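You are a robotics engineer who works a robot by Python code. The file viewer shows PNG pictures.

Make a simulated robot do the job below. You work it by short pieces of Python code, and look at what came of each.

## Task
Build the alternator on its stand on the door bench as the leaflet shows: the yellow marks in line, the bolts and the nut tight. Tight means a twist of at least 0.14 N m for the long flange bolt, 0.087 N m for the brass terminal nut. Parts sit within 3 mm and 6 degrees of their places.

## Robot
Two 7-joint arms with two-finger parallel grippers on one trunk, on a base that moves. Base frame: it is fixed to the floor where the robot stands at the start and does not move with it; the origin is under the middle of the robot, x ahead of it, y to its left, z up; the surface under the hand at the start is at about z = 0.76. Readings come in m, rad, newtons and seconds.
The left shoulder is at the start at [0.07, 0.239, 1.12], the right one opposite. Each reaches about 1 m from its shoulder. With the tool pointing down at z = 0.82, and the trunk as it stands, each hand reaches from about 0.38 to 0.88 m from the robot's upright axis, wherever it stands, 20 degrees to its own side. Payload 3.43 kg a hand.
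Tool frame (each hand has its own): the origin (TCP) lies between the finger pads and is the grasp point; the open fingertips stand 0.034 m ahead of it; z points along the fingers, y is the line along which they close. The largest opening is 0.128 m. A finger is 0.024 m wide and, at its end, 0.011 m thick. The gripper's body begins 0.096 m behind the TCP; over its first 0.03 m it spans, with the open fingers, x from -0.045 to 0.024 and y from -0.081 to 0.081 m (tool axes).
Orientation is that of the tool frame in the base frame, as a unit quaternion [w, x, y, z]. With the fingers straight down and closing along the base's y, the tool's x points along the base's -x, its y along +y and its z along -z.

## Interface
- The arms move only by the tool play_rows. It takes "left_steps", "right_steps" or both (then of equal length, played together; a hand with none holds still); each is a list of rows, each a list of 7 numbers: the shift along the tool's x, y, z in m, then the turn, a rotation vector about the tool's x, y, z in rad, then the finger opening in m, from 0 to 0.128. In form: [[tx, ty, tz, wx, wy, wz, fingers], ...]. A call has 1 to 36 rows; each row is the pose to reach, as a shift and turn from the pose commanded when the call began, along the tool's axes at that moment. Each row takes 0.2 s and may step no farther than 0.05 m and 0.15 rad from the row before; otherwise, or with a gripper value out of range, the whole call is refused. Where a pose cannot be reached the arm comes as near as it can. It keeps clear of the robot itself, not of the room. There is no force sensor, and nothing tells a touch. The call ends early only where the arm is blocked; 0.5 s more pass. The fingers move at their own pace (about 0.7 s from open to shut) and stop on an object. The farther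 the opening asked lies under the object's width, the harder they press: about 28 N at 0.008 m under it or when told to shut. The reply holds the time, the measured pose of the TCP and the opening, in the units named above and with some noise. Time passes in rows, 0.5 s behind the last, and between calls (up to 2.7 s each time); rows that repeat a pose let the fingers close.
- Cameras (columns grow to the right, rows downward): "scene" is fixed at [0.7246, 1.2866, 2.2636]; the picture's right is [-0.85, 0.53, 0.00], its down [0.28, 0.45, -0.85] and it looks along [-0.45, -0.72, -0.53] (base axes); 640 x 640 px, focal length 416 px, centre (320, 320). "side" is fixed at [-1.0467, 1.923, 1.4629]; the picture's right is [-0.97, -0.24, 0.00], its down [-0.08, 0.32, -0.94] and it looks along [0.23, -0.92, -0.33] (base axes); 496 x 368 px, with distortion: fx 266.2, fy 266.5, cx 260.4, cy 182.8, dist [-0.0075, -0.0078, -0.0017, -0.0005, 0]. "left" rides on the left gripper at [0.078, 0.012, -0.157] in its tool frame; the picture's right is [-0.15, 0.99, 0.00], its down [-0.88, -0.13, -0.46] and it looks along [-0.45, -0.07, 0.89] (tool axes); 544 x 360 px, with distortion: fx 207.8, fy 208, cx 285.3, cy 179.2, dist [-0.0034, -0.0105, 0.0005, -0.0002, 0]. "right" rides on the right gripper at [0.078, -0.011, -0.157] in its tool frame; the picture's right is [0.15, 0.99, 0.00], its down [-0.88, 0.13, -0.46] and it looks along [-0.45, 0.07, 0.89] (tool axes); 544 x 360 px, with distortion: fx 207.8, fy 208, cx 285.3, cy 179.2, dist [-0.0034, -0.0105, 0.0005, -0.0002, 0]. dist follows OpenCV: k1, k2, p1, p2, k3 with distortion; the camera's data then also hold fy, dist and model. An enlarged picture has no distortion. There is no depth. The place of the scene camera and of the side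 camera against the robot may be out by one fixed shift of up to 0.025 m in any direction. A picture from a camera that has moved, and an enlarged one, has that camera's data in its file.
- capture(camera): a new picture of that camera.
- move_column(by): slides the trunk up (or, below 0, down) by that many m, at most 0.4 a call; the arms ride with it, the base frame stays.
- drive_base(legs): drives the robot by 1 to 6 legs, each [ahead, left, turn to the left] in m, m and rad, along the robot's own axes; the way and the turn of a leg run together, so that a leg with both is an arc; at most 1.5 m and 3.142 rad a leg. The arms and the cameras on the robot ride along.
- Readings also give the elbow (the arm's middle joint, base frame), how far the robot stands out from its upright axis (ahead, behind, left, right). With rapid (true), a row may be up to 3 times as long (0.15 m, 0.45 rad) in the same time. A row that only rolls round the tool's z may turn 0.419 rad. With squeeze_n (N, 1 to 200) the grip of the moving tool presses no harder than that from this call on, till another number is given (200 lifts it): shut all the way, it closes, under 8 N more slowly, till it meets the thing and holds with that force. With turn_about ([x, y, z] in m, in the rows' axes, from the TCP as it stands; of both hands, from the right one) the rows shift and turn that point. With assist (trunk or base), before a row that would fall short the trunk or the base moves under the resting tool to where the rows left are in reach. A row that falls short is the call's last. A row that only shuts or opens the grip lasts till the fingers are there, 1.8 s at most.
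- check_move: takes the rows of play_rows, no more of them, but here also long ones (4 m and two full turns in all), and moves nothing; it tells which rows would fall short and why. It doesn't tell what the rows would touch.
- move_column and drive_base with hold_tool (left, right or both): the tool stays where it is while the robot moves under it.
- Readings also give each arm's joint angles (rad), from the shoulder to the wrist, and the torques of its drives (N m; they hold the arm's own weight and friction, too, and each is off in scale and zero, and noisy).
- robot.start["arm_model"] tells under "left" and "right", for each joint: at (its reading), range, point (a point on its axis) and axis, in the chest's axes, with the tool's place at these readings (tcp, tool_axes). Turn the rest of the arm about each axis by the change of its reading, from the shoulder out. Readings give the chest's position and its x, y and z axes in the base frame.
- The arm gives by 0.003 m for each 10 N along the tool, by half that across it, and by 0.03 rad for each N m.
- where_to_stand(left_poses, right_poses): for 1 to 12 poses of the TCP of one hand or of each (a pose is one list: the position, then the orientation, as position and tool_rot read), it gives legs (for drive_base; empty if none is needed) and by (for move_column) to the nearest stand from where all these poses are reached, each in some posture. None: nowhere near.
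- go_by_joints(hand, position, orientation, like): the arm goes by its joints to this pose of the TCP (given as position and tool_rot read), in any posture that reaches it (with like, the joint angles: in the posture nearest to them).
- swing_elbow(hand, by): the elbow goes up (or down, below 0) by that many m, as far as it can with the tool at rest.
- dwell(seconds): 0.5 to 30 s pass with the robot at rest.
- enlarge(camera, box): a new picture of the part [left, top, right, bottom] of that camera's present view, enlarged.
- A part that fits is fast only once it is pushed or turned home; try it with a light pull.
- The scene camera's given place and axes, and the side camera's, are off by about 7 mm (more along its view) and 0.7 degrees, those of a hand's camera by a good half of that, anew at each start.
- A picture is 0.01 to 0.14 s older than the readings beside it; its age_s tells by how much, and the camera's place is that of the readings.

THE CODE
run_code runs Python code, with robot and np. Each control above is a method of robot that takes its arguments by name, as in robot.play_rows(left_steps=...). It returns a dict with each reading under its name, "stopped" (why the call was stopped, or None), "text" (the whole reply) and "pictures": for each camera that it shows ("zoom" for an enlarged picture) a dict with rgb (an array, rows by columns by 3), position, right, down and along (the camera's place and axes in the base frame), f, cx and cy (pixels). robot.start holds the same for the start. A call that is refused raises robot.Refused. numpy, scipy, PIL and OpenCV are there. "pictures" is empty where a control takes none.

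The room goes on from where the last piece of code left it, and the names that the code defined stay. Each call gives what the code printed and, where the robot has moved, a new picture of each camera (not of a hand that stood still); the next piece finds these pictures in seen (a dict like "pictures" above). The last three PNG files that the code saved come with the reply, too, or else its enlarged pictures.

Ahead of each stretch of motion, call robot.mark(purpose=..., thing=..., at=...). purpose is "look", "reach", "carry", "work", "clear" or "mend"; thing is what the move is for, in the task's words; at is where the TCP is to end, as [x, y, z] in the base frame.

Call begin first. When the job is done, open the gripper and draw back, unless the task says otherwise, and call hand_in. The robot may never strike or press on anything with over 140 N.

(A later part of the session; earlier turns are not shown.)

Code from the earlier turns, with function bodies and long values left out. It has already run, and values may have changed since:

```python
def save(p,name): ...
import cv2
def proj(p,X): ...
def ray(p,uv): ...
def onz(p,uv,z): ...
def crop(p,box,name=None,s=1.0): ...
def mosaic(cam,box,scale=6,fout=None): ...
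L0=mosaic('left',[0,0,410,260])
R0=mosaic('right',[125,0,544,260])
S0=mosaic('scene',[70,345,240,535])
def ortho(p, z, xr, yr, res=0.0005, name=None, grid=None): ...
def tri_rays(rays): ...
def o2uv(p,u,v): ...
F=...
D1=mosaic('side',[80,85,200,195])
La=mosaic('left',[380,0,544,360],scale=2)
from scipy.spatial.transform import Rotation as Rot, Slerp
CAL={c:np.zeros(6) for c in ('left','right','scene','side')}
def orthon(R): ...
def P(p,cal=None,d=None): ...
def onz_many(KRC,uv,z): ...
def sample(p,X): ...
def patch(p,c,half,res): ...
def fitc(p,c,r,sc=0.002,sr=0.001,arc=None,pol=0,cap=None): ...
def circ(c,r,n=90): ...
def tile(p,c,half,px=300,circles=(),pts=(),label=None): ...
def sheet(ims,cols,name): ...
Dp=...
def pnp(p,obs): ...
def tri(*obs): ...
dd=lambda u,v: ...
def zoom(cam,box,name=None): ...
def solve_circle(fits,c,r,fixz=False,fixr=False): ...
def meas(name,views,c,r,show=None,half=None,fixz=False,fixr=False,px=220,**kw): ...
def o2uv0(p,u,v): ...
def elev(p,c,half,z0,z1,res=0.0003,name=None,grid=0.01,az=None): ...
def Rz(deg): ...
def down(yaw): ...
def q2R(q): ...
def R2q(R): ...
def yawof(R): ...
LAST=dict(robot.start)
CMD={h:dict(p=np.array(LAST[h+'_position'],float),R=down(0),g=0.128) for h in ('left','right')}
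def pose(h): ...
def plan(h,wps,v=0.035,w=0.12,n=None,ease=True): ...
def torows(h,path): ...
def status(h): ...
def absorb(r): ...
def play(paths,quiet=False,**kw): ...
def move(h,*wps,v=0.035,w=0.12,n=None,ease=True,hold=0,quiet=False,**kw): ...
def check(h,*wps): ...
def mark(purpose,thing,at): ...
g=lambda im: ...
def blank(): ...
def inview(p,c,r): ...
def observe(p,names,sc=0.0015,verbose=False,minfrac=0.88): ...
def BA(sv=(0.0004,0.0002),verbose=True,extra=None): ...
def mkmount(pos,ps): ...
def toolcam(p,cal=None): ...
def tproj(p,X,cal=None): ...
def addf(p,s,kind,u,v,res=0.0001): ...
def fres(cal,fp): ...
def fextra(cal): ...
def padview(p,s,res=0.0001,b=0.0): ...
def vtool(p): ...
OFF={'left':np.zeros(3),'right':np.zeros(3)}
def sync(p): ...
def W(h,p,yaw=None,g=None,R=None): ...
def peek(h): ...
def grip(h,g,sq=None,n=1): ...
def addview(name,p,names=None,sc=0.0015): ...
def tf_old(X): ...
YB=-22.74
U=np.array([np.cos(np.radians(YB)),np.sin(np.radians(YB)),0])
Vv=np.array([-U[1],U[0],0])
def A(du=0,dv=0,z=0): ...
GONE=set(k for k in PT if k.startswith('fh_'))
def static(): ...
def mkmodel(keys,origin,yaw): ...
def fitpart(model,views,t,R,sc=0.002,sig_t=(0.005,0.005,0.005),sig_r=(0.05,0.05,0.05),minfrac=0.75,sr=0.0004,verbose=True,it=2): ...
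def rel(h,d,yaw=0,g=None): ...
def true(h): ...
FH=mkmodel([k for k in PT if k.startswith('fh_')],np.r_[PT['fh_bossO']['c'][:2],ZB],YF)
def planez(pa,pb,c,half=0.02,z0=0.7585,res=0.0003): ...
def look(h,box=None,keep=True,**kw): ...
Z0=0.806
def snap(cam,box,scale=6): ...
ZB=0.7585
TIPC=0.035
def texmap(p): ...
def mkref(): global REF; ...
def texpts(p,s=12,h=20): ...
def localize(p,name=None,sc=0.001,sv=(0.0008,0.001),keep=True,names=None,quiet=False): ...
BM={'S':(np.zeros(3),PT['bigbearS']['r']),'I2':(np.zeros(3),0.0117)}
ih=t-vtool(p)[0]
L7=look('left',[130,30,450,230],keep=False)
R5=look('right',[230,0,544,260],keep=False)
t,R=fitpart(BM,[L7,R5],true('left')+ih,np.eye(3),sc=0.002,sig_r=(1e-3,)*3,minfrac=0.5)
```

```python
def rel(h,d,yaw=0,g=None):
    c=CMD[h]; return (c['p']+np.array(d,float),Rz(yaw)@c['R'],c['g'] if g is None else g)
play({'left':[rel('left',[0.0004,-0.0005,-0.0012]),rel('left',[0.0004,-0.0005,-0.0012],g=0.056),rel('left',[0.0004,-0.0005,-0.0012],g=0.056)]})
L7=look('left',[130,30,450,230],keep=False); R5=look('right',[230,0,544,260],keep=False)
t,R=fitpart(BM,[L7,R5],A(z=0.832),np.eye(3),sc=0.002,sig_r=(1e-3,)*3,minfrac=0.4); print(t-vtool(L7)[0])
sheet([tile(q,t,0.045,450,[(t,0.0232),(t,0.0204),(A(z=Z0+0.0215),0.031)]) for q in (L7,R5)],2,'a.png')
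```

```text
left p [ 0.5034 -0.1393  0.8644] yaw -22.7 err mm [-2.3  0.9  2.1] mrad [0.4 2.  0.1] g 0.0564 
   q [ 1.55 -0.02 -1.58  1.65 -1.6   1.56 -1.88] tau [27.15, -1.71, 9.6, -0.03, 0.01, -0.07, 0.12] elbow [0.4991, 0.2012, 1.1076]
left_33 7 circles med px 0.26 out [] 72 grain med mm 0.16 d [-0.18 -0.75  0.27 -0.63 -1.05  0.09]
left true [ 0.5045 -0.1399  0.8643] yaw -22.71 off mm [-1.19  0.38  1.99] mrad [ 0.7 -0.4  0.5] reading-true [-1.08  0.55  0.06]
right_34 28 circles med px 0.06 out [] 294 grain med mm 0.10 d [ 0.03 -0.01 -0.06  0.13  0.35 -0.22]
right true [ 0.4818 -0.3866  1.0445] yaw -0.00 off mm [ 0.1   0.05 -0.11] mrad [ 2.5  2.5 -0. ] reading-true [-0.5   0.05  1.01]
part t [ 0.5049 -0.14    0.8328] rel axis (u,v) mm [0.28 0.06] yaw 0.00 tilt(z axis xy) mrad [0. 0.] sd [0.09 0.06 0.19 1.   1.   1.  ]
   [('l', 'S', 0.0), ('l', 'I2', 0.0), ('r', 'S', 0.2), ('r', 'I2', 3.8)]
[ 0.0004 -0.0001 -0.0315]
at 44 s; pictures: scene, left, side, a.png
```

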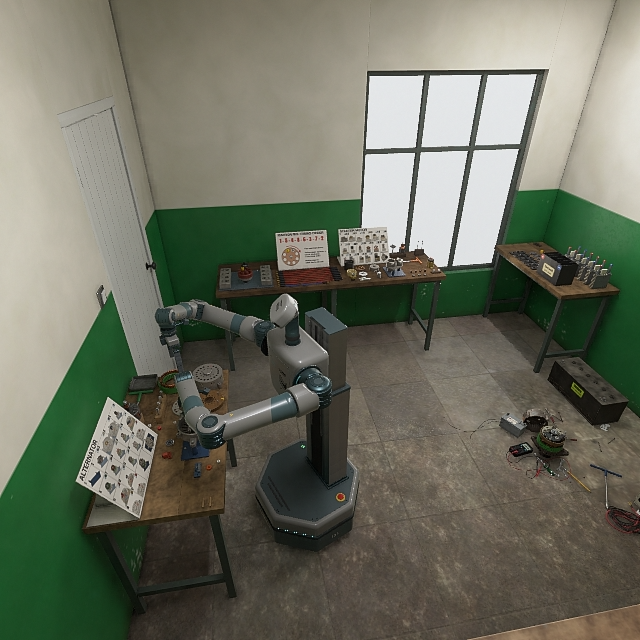

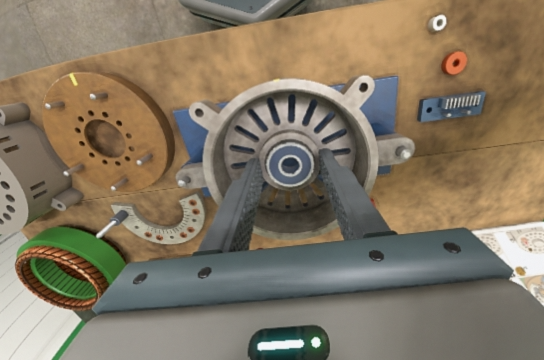

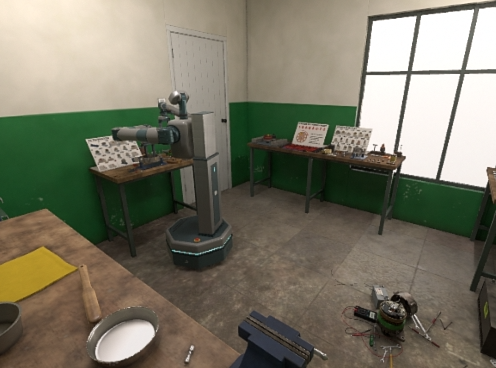

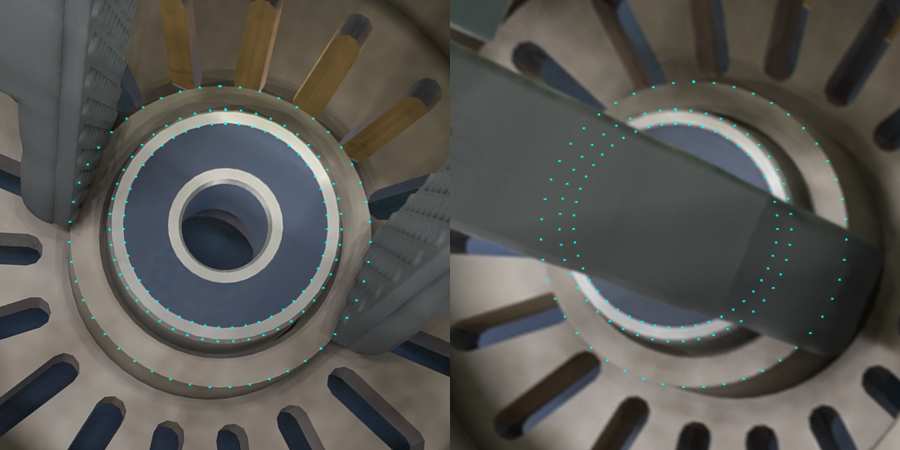

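```python
zt=0.8328+TIPC
mark('work','large bearing',A(z=zt-0.001))
move('left',W('left',A(z=zt+0.004),g=0.054),W('left',A(z=zt+0.005),g=0.020),W('left',A(z=zt+0.002)),W('left',A(z=zt-0.011)),v=0.006,ease=False)
L7=look('left',[130,30,450,230],keep=False)
```

```text
left p [ 0.5048 -0.1387  0.8675] yaw -22.7 err mm [-1.   1.6 12.7] mrad [-0.4 -2.   0.1] g 0.0197 
   q [ 1.55 -0.02 -1.58  1.64 -1.6   1.56 -1.88] tau [16.39, -2.06, 2.08, -0.52, -0.32, -0.41, 0.01] elbow [0.4999, 0.2005, 1.1099]
left_35 9 circles med px 0.32 out [] 81 grain med mm 0.17 d [ 0.17 -0.78 -0.22  0.58 -0.95 -0.66]
left true [ 0.5048 -0.1395  0.8667] yaw -22.73 off mm [-1.01  0.74 11.86] mrad [-2.1 -4.7  0.3] reading-true [0.03 0.85 0.83]
at 45 s; pictures: scene, left, side, a.png
```

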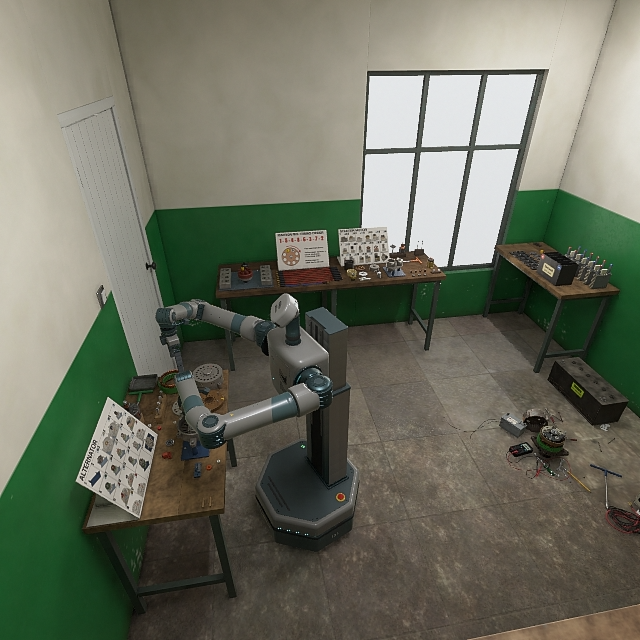

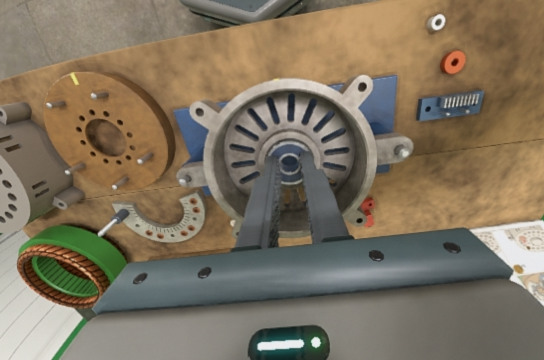

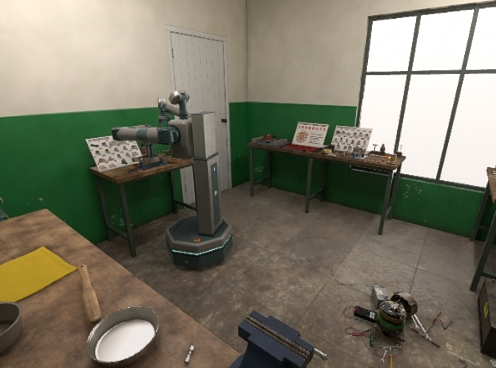

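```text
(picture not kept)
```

```python
Dn=snap('side',[100,85,200,190])
tR=true('right'); tL=true('left')
ims=[elev(D1,[0.4817,-0.3866],0.16,1.0,1.36,res=0.0006,az=0.0+np.pi*0,grid=0.02),elev(D1,[0.4817,-0.3866],0.16,1.0,1.36,res=0.0006,az=-np.pi/2,grid=0.02),
     elev(Dn,tL-0.024*U,0.16,0.82,1.18,res=0.0006,az=np.radians(YB),grid=0.02)]
Sn=snap('scene',[140,290,246,420]); ims.append(elev(Sn,[0.4817,-0.3866],0.16,1.0,1.36,res=0.0006,az=-np.pi/2,grid=0.02))
Rb=mosaic('right',[300,0,544,260],3); Rb['d']=R5['d']; ims.append(elev(Rb,tL-0.075*Vv,0.16,0.82,1.18,res=0.0006,az=np.radians(YB+90),grid=0.02))
sheet(ims,3,'a.png')
```

```text
at 45 s; pictures: a.png
```

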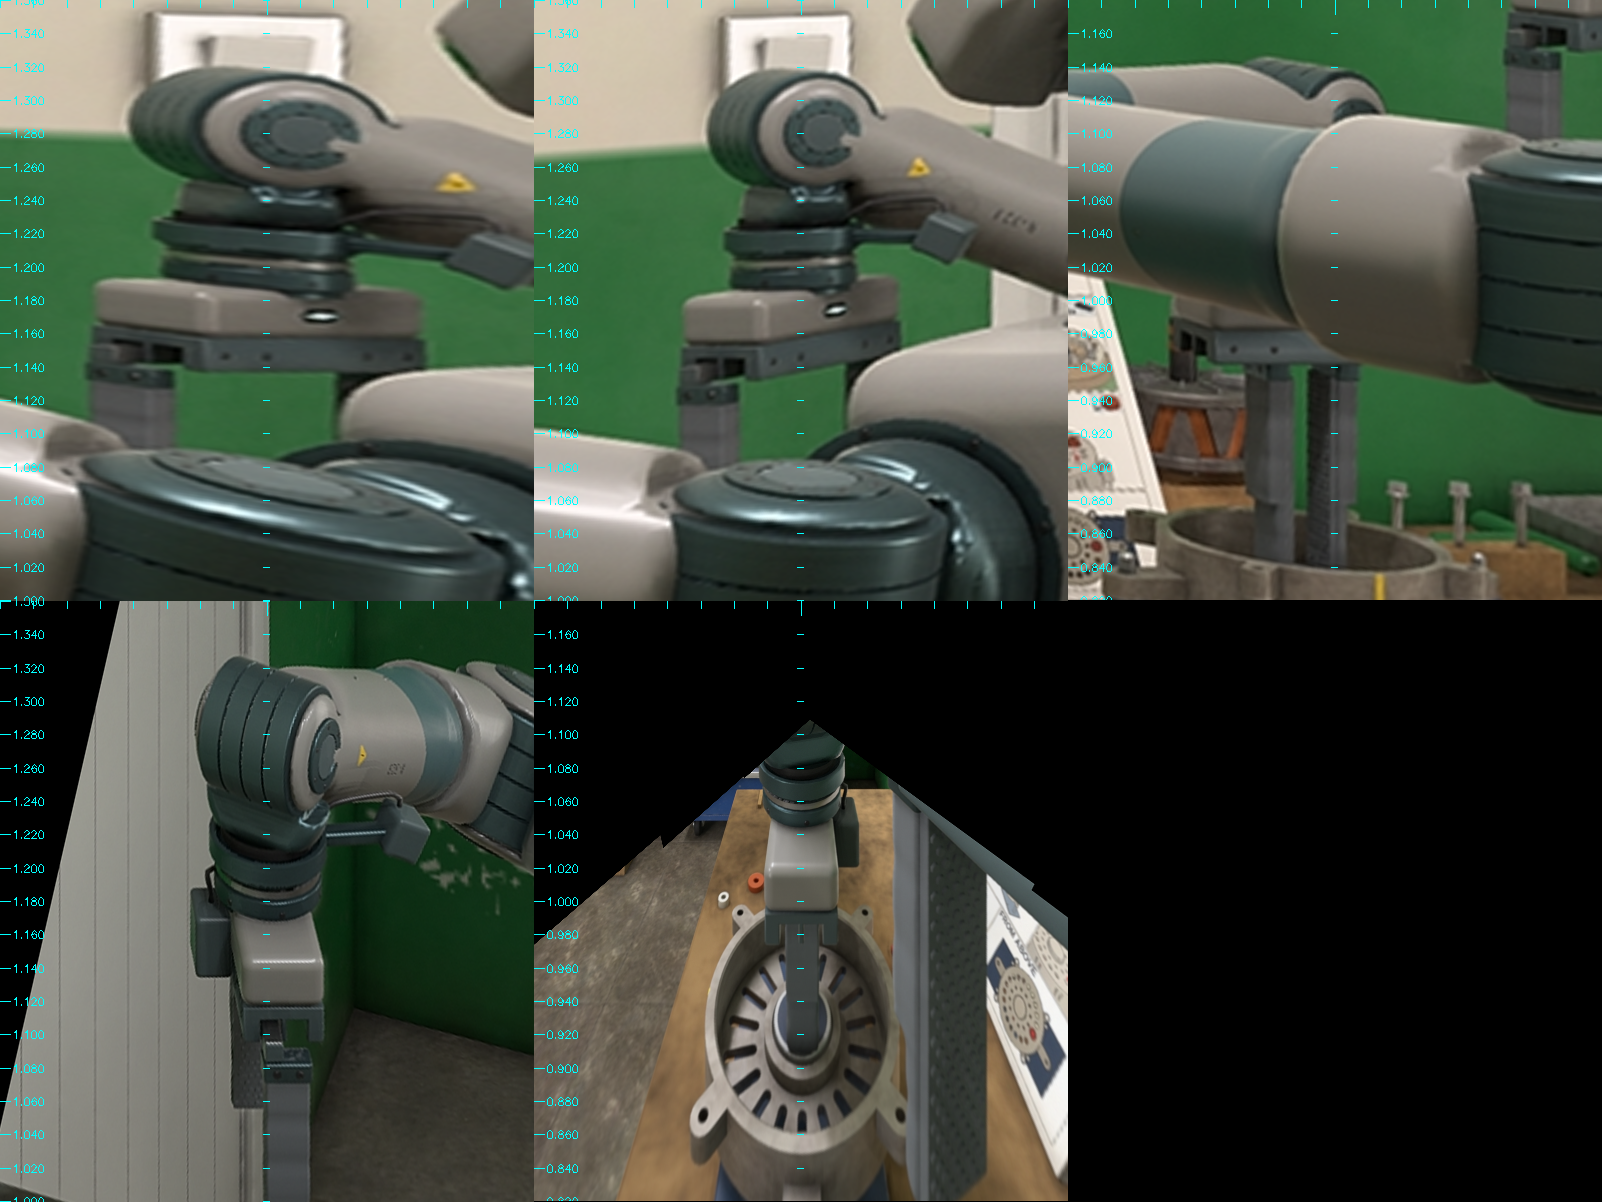

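```python
def uvz(X): X=np.array(X); return np.array([(X-A())@U,(X-A())@Vv,X[2]])
X4={}
for k,v in F.items():
    X4[k]=tri_rays([ray(p,o2uv0(p,*uv)) for p,uv in zip((L0,R0),v[:2])])[0]
CAL['side']=pnp(D1,[(X4[k],(np.array(v)+0.5)/2-0.5) for k,v in Dp.items()])
rt=tri((S0,(332,343)),(D1,dd(746,688)))[0]; print('rotor',rt,uvz(rt))
for n_,o in (('TR',((S0,(230,315)),(D1,dd(640,590)))),('BR',((S0,(529,540)),(D1,dd(789,925)),(R0,(1272,1297))))): X=tri(*o)[0]; print(n_,X,uvz(X))
def Ru(deg): return Rot.from_rotvec(np.radians(deg)*U).as_matrix()
def Rv(deg): return Rot.from_rotvec(np.radians(deg)*Vv).as_matrix()
PARKL=(A(0.045,0.20,0.90),Ru(-25)@down(YB)); print(PARKL[1][:,2]@Vv)
OFF['left']=np.array([-0.0009,0.0005,0.0018])
check('left',(A(0,0,0.93),down(YB)),PARKL)
check('right',([rt[0],rt[1],1.0],down(0)),([rt[0],rt[1],0.925],down(0)),([rt[0],rt[1],1.05],down(0)),(A(z=1.05),down(0)),(A(z=0.93),down(0)))
```

```text
[ 0.0089  0.001   0.0015  0.0007  0.0134 -0.0028] [-0.6 -0.2  0.1  0.2 -0.1 -0.3 -0.  -0.8  0.  -0.3 -0.3 -0.6  0.1 -3.1  0.3 -0.2  0.3 -0.1 -0.5  1.4  0.1  0.2  0.  -0.1 -0.1 -0.8  0.7  0.4  0.1  1.3 -0.1
  1.4 -0.2  0.2  0.2  0.5]
rotor [ 0.7425 -0.3415  0.9348] [ 0.2973 -0.094   0.9348]
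TR [ 0.7974 -0.3031  1.0201] [ 0.3331 -0.0374  1.0201]
BR [ 0.6586 -0.2434  0.7644] [ 0.1821 -0.036   0.7644]
-0.4226182617406994
every row is in reach
right hand would fall short: row 4, 5 (row 4: the arm would meet the other arm; short by 0.078 m and 0.0 rad; the last pose is in reach with the trunk moved by -0.25 m; with assist the robot looks for a place from which the rows are in reach)
at 45 s; pictures: scene, side
```

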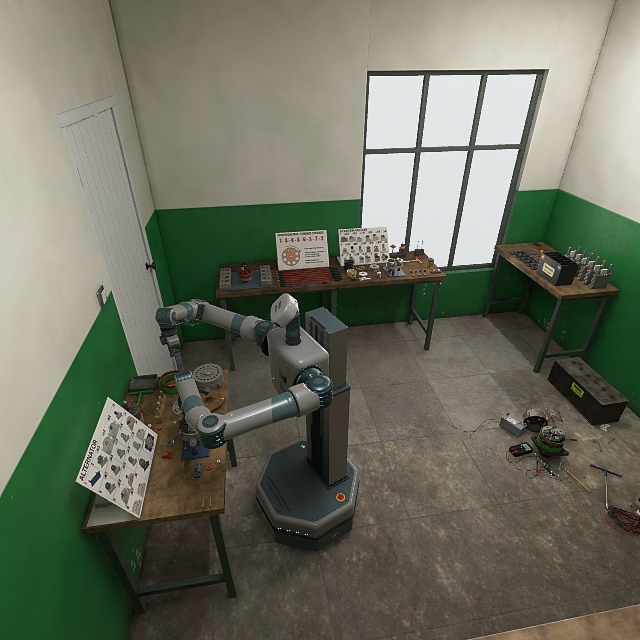

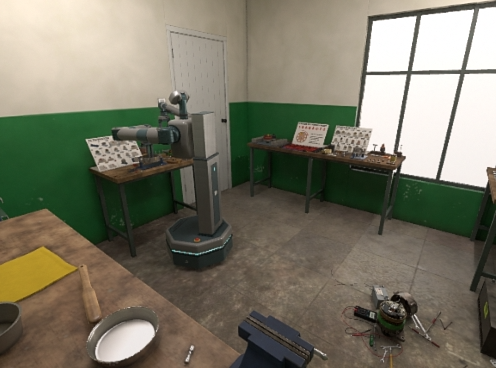

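```python
mark('clear','large bearing',PARKL[0])
move('left',W('left',A(z=0.90)),W('left',A(0.01,0.05,0.935),R=Ru(-6)@down(YB)),W('left',A(0.035,0.16,0.925),R=Ru(-20)@down(YB)),W('left',PARKL[0],R=PARKL[1]),v=0.035)
L10=look('left',[0,0,544,250]); R6=look('right',[125,0,544,260])
t,R=fitpart(BM,[L10,R6],A(z=0.8325),np.eye(3),sc=0.002,sig_r=(1e-3,)*3,minfrac=0.4)
BRG=t.copy()
_=fitpart(FH,[L10,R6],A(z=Z0),Rz(YB),sc=0.001)
OFF['right']=np.array([0.0,0.0,0.0])
mark('reach','rotor',[rt[0],rt[1],0.925])
move('right',W('right',[0.66,-0.36,1.035],g=0.05),W('right',[rt[0],rt[1],0.990],0,0.04),v=0.04)
R7=look('right',[100,0,480,260])
crop(R7,[0,0,4000,4000],'a.png',0.45); crop(L10,[0,0,4000,4000],'b.png',0.3);
```

```text
left p [0.6232 0.0284 0.9012] yaw -22.8 err mm [-1.1  1.7  3. ] mrad [ 3.8 -2.3 -1. ] g 0.0195 
   q [ 1.42  0.45 -1.33  1.54 -1.38  1.47 -2.46] tau [28.89, -1.25, 9.64, 0.74, 0.31, -0.25, 0.08] elbow [0.4676, 0.3941, 1.0623]
left_36 18 circles med px 0.39 out [] 174 grain med mm 0.18 d [-1.56 -0.06  0.58  1.3  -0.59  0.31]
left true [0.6237 0.0275 0.9006] yaw -22.67 off mm [-0.66  0.88  2.38] mrad [ 0.9 -3.6  2.6] reading-true [-0.46  0.86  0.62]
right_37 31 circles med px 0.07 out [] 421 grain med mm 0.08 d [ 0.43 -1.41  0.85  0.08  0.13 -0.02]
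right true [ 0.4817 -0.3867  1.0445] yaw -0.01 off mm [-0.01 -0.02 -0.09] mrad [ 2.5  2.6 -0.2] reading-true [0.01 0.22 0.89]
part t [ 0.5046 -0.1401  0.8317] rel axis (u,v) mm [ 0.08 -0.13] yaw 0.00 tilt(z axis xy) mrad [0. 0.] sd [0.07 0.09 0.09 1.   1.   1.  ]
   [('l', 'S', 0.0), ('l', 'I2', 0.1), ('r', 'S', 0.0), ('r', 'I2', 0.0)]
part t [ 0.5047 -0.1401  0.806 ] rel axis (u,v) mm [ 0.11 -0.14] yaw -22.79 tilt(z axis xy) mrad [0.6 1. ] sd [0.05 0.07 0.05 0.88 0.9  0.54]
   [('l', 'fh_bossO', 0.1), ('l', 'fh_lugFR', 0.2), ('l', 'fh_lugFL', 0.2), ('l', 'fh_lugBL', 0.4), ('l', 'fh_lugBR', 0.2), ('r', 'fh_earR', 0.5), ('r', 'fh_lugFR', 0.1), ('r', 'fh_lugFL', 0.3), ('r', 'fh_lugBL', 0.3), ('r', 'fh_lugBR', 0.2)]
right p [ 0.7423 -0.3396  0.9905] yaw 0.0 err mm [-0.2  1.9  0.5] mrad [-2.  2.  0.] g 0.0398 
   q [ 1.72  0.64 -1.53  1.13 -1.52  1.74 -2.64] tau [28.18, -0.72, 6.97, -1.29, -0.07, 0.19, 0.02] elbow [0.4289, -0.4671, 1.1742]
right_38 5 circles med px 0.37 out [] 160 grain med mm 0.17 d [-0.29  0.73  0.34 -0.75 -0.55 -0.02]
right true [ 0.7422 -0.3399  0.9912] yaw 0.00 off mm [-0.27  1.6   1.2 ] mrad [-2.6  1.9  0. ] reading-true [ 0.08  0.33 -0.7 ]
at 51 s; pictures: scene, right, left, side, a.png, b.png
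```

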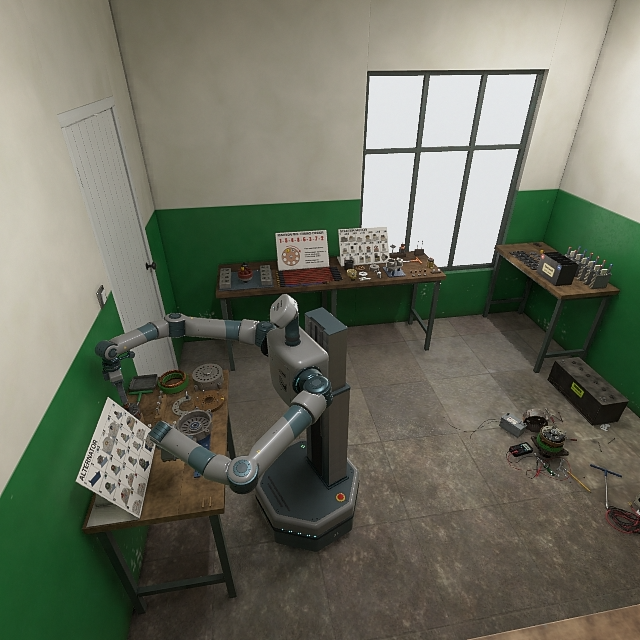

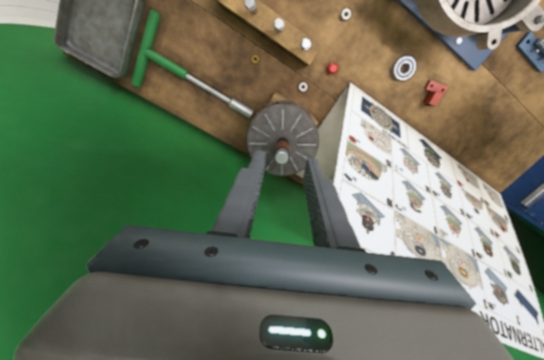

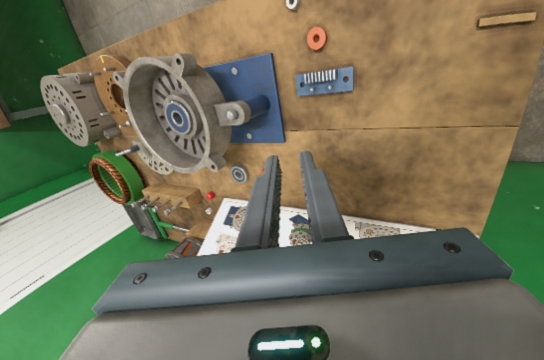

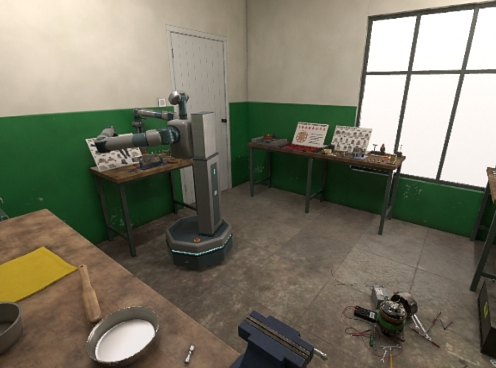

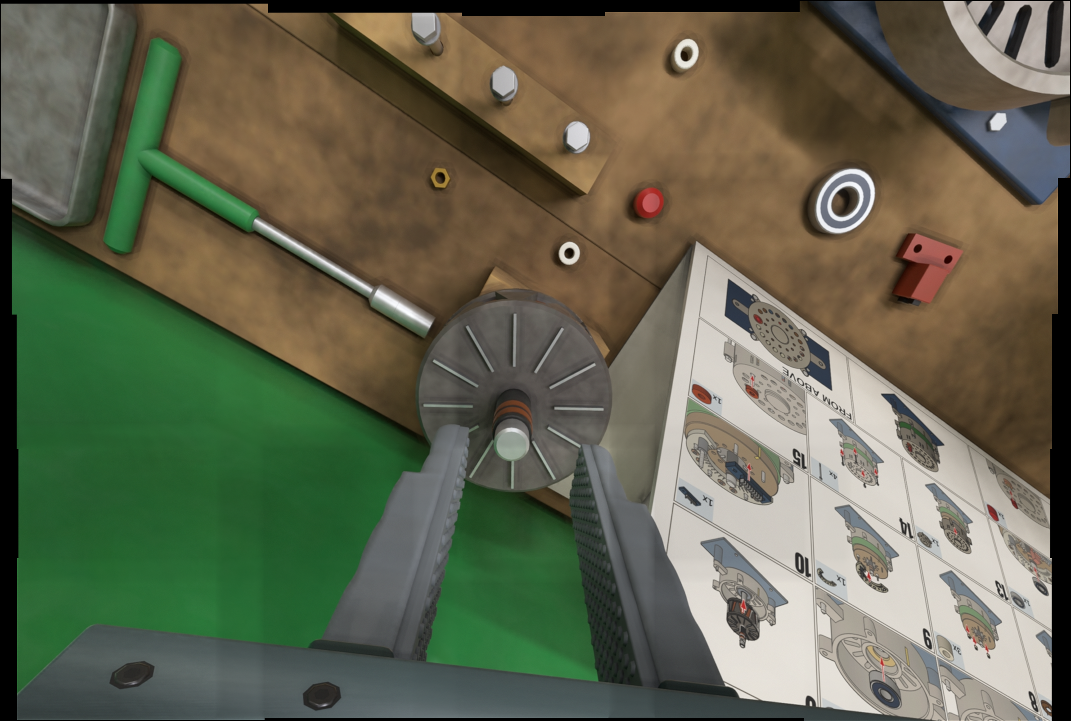

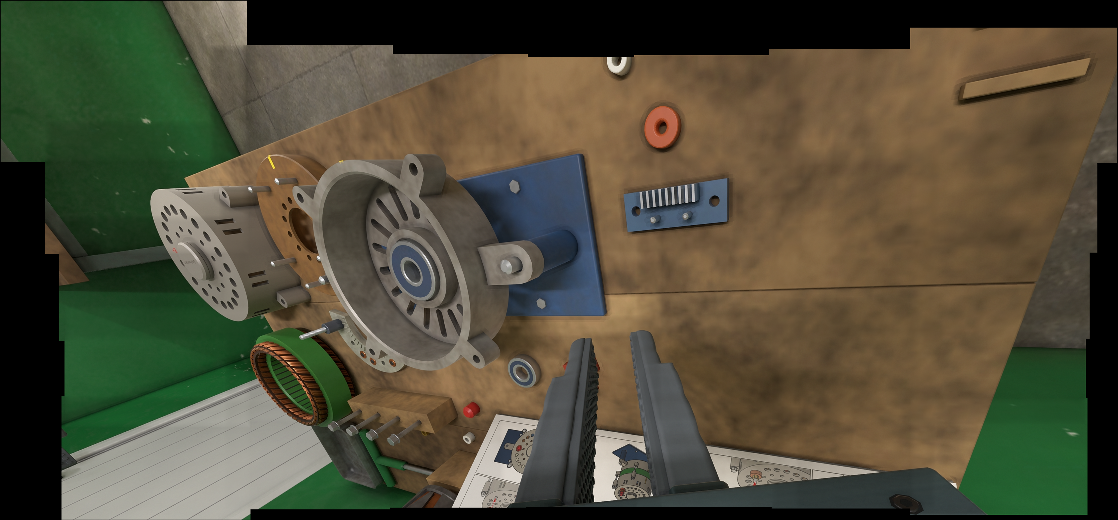

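```python
AX=np.array([0.50465,-0.14005]); GONE|={'A_seatI','A_washI'}
S4=snap('scene',[100,345,200,440])
sh=[]
meas('rotTop',[R7,S0,S4],rt,0.0062,sh,sc=0.002,sr=0.0008,half=0.014)
meas('rotDisc',[R7,S0,L0],[rt[0],rt[1],0.881],0.0485,sh,sc=0.002,sr=0.001)
sheet(sh,6,'a.png')
ims=[]
for p in (R7,L0,S4):
    g=np.arange(-0.15,0.15,0.0004); Vg,Ug=np.meshgrid(-g,-g[150:600]); c=A(0.32,-0.24,ZB+0.008)
    im=np.clip(sample(p,c+Ug[...,None]*U+Vg[...,None]*Vv),0,255).astype(np.uint8)
    for uu in np.arange(0.24,0.41,0.02): y=int(round((0.41-uu)/0.0004)); cv2.line(im,(0,y),(10,y),(0,255,255)); cv2.putText(im,'%.2f'%uu,(12,y+4),0,0.36,(0,255,255))
    for vv in np.arange(-0.38,-0.09,0.02): x=int(round((-0.09-vv)/0.0004)); cv2.line(im,(x,0),(x,10),(0,255,255)); cv2.putText(im,'%.2f'%vv,(x-18,22),0,0.33,(0,255,255))
    ims.append(im)
sheet(ims,2,'b.png')
print(uvz(onz(La,(445/1.2,513/1.2),0.0)))
```

```text
rotTop     [ 0.7433 -0.3433  0.9346] r=6.97 (0.01 0.02 r6.94 f0.5) (0.37 -0.37 r7.41 f1.0) (-3.03 1.98 r6.30 f0.4)
rotDisc    [ 0.7439 -0.3438  0.8785] r=49.03 (-0.09 -0.02 r48.99 f0.8) (0.60 -0.03 r49.47 f0.6) (0.41 0.07 r49.29 f0.5)
[0.3989 1.591  0.    ]
at 51 s; pictures: a.png, b.png
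```

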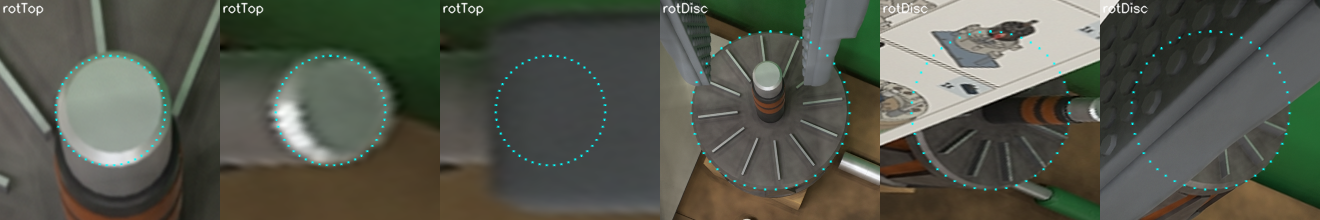

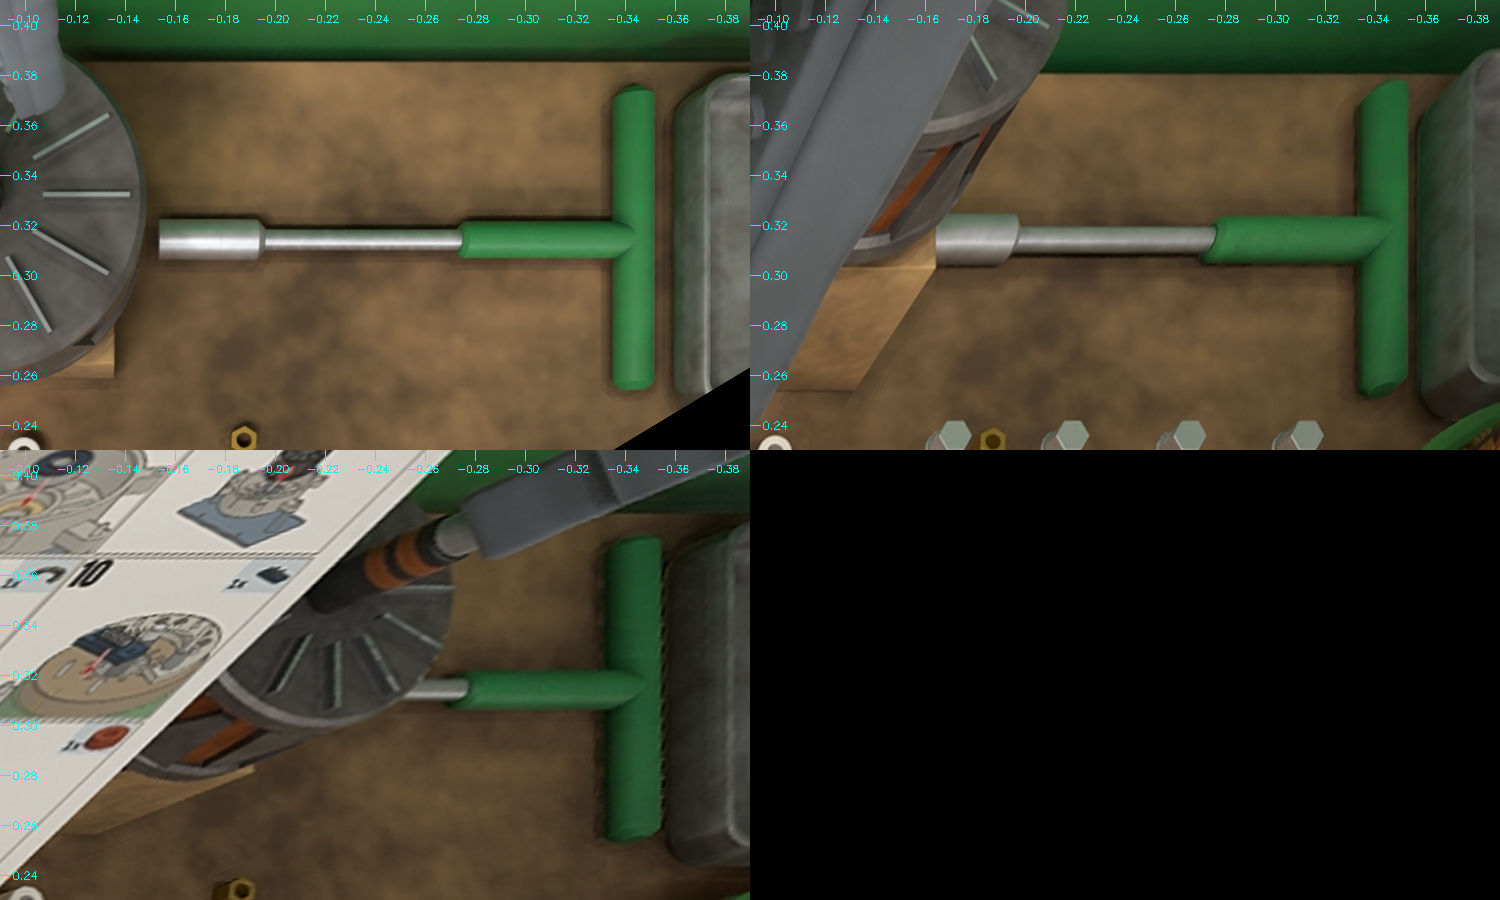

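```python
RC=np.array([0.7438,-0.3437]); sync(R7)
tg=np.r_[RC,0.925]
mark('reach','rotor',tg)
move('right',W('right',np.r_[RC,0.965],0,0.034),W('right',tg),v=0.025,quiet=True)
tau0=np.array(LAST['right_joint torques'])
grip('right',0.0,sq=200)
R8=look('right',[130,20,450,240],keep=False)
mark('carry','rotor',np.r_[RC,1.01])
move('right',W('right',np.r_[RC,1.005]),v=0.015)
R9=look('right',[130,20,450,240],keep=False)
Dn=snap('side',[100,125,182,186]); S4=snap('scene',[100,345,200,440])
sheet([elev(Dn,RC,0.07,0.80,1.03,res=0.0004),elev(S4,RC,0.07,0.80,1.03,res=0.0004),tile(R9,np.r_[RC,0.8785+0.08],0.07,500,[(np.r_[RC,0.8785+0.08],0.049)])],3,'a.png')
```

```text
right true [ 0.7422 -0.3399  0.9912] yaw 0.00 off mm [-0.27  1.6   1.2 ] mrad [-2.6  1.9  0. ] reading-true [ 0.08  0.33 -0.7 ]
right opening 0.0168 t 53.0
right_39 4 circles med px 0.61 out [] 105 grain med mm 0.16 d [-0.13 -0.31  0.37  0.93 -0.7  -0.19]
right true [ 0.7431 -0.3437  0.9248] yaw 0.01 off mm [-1.01  1.62  1.03] mrad [-2.   3.8  0.2] reading-true [ 0.14 -0.42  0.57]
right p [ 0.7442 -0.3424  1.0044] yaw -0.0 err mm [-0.6  2.9  0.4] mrad [0. 6. 0.] g 0.0168 
   q [ 1.74  0.63 -1.51  1.11 -1.52  1.77 -2.66] tau [42.07, -0.33, 13.54, -0.77, -0.02, 0.18, 0.16] elbow [0.4282, -0.467, 1.1794]
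right_40 3 circles med px 0.45 out [] 141 grain med mm 0.15 d [-0.06  0.63  1.13 -0.49 -0.11  0.16]
right true [ 0.7444 -0.3439  1.0046] yaw 0.01 off mm [-0.38  1.4   0.64] mrad [0.4 6.5 0.1] reading-true [-0.23  1.52 -0.21]
at 56 s; pictures: scene, right, side, a.png
```

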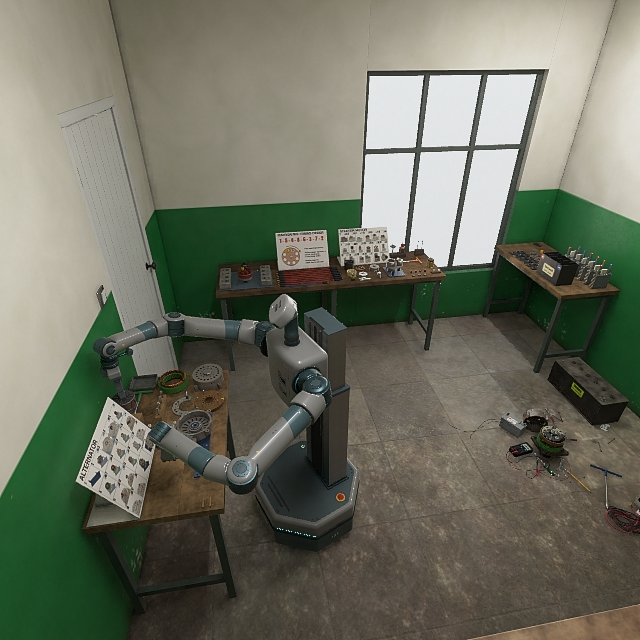

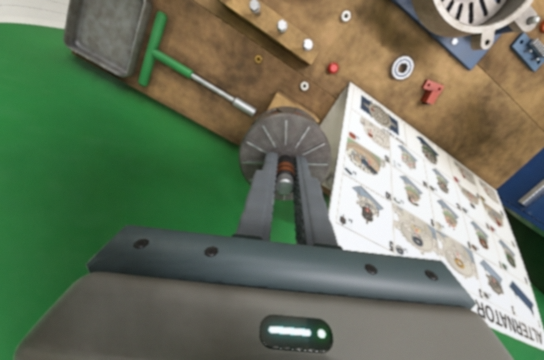

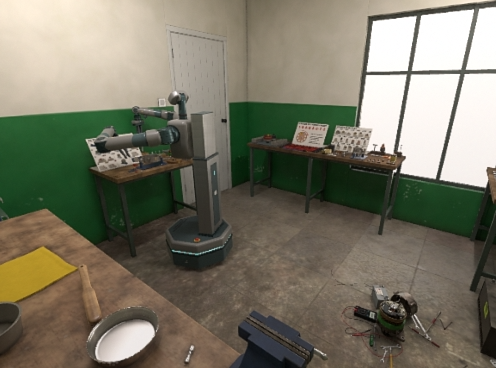

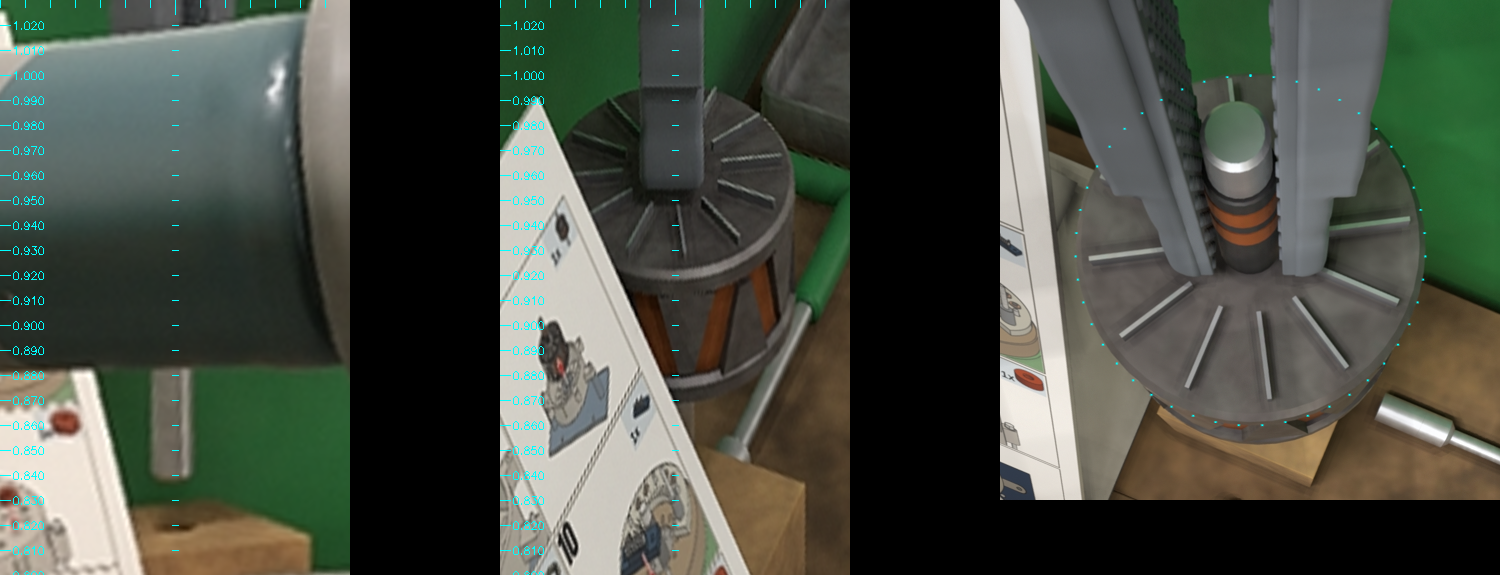

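```python
tg=A(z=0.8317+0.010+0.165)
mark('carry','rotor',tg)
move('right',W('right',np.r_[RC+[-0.03,-0.005],1.03]),W('right',A(0.17,-0.07,1.045)),W('right',A(0.03,-0.012,1.04)),W('right',tg,0),v=0.025)
R9=look('right',[100,0,480,250],keep=False); L11=look('left',[0,0,400,250],keep=False)
tt,Rt_=vtool(R9)
Dn=snap('side',[100,125,182,186])
sheet([elev(L11,AX,0.03,0.815,0.925,res=0.00016,grid=0.005),elev(Dn,AX,0.03,0.815,0.925,res=0.00016,grid=0.005),tile(R9,tt+[0,0,-0.0465],0.07,600,[(tt+[0,0,-0.0465],0.049)])],3,'a.png')
```

```text
right p [ 0.5037 -0.1408  1.0068] yaw 0.0 err mm [-1.3  0.7  0.7] mrad [-2.  6.  0.] g 0.0168 
   q [ 1.82  0.63 -1.53  2.06 -1.3   1.64 -1.7 ] tau [30.08, 1.39, 14.11, -4.71, -0.12, 0.09, 0.03] elbow [0.4231, -0.4659, 1.2139]
right_41 29 circles med px 0.30 out [] 278 grain med mm 0.20 d [-1.16 -1.02  1.59  0.11  0.28  0.51]
right true [ 0.5046 -0.1402  1.0074] yaw 0.02 off mm [-0.47  1.24  1.35] mrad [-0.8  6.9  0.4] reading-true [-0.86 -0.59 -0.62]
left_42 15 circles med px 0.47 out [] 139 grain med mm 0.20 d [-1.18  0.39 -1.18  0.22 -0.31 -0.  ]
left true [0.6243 0.0278 0.8995] yaw -22.60 off mm [-0.02  1.16  1.33] mrad [ 1.4 -2.9  3.5] reading-true [-0.79 -0.12  1.27]
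at 60 s; pictures: scene, right, side, a.png
```

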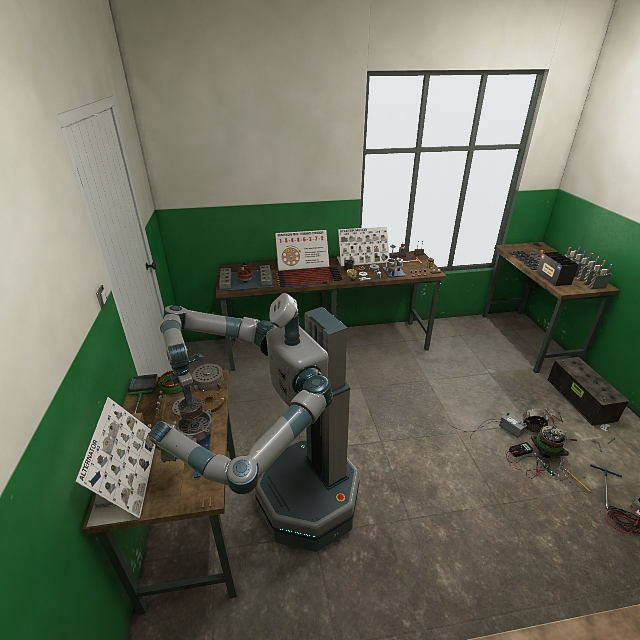

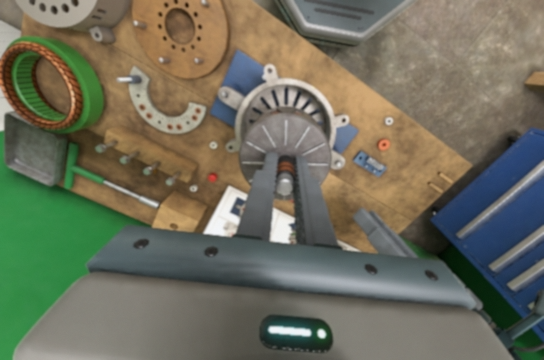

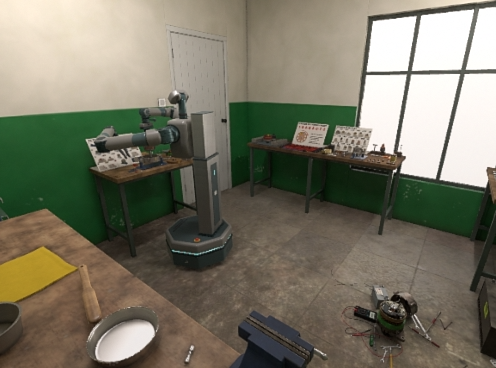

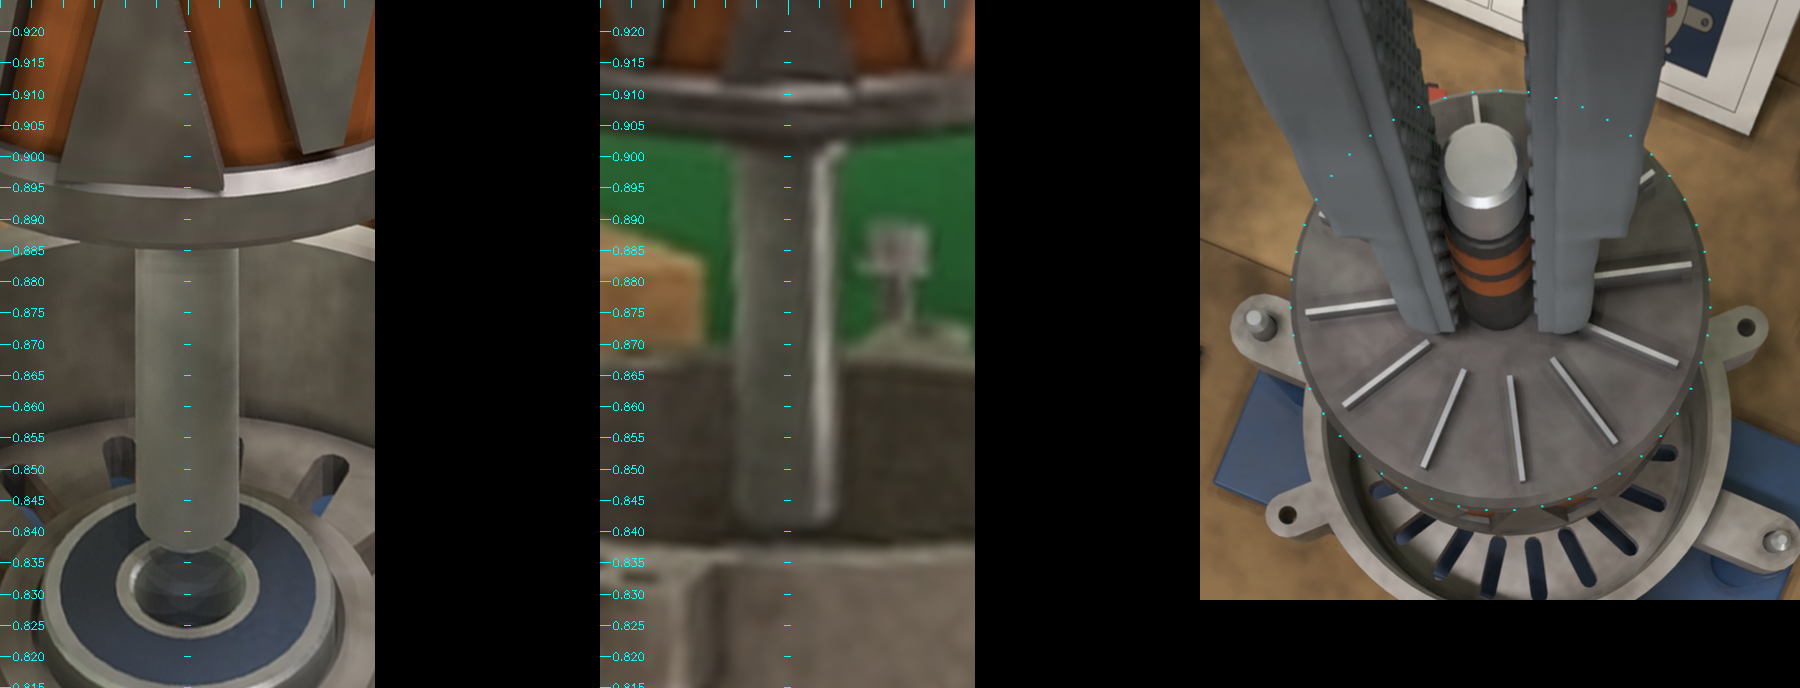

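```python
def zerr(h): return LAST[h+'_position'][2]-CMD[h]['p'][2]
mark('carry','rotor',A(z=0.9362))
move('right',rel('right',[0,0,-0.021]),v=0.005)
if zerr('right')<0.004:
    move('right',rel('right',[0,0,-0.046]),v=0.008)
R9=look('right',[130,20,450,240],keep=False); L11=look('left',[0,0,400,250],keep=False)
tt,_=vtool(R9)
meas('rotDisc',[R9,L11],tt+[0,0,-0.0465],0.049,sc=0.002,sr=0.0005)
sheet([elev(L11,AX,0.08,0.80,0.96,res=0.0003,grid=0.01)],1,'a.png')
```

```text
right p [ 0.5039 -0.1399  0.987 ] yaw -0.0 err mm [-1.1  1.6  1.9] mrad [0. 6. 0.] g 0.0168 
   q [ 1.8   0.64 -1.55  2.08 -1.33  1.62 -1.7 ] tau [30.9, 1.41, 14.55, -3.93, -0.1, 0.02, 0.09] elbow [0.4216, -0.4686, 1.2006]
right p [ 0.5041 -0.1402  0.9418] yaw -0.0 err mm [-0.9  1.3  2.7] mrad [0. 6. 0.] g 0.0168 
   q [ 1.73  0.64 -1.59  2.1  -1.42  1.57 -1.68] tau [30.4, 0.41, 14.37, -2.71, -0.1, -0.03, 0.11] elbow [0.427, -0.4688, 1.1756]
right_43 21 circles med px 0.36 out ['ph11'] 184 grain med mm 0.18 d [ 0.39 -0.9   0.71  0.36  0.48  0.95]
right true [ 0.5049 -0.1402  0.9409] yaw -0.01 off mm [-0.11  1.29  1.81] mrad [-0.8  7.5 -0.2] reading-true [-0.81 -0.04  0.92]
left_44 12 circles med px 0.31 out [] 138 grain med mm 0.20 d [-1.4   0.49 -1.19  0.33 -0.2   0.15]
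left true [0.6245 0.0278 0.8997] yaw -22.60 off mm [0.19 1.11 1.54] mrad [ 1.3 -3.1  3.5] reading-true [-0.9  -0.07  1.36]
rotDisc    [ 0.5054 -0.1401  0.8944] r=49.00 (-0.05 0.01 r48.98 f0.6) (0.05 -0.09 r49.07 f0.5)
at 64 s; pictures: scene, right, side, a.png
```

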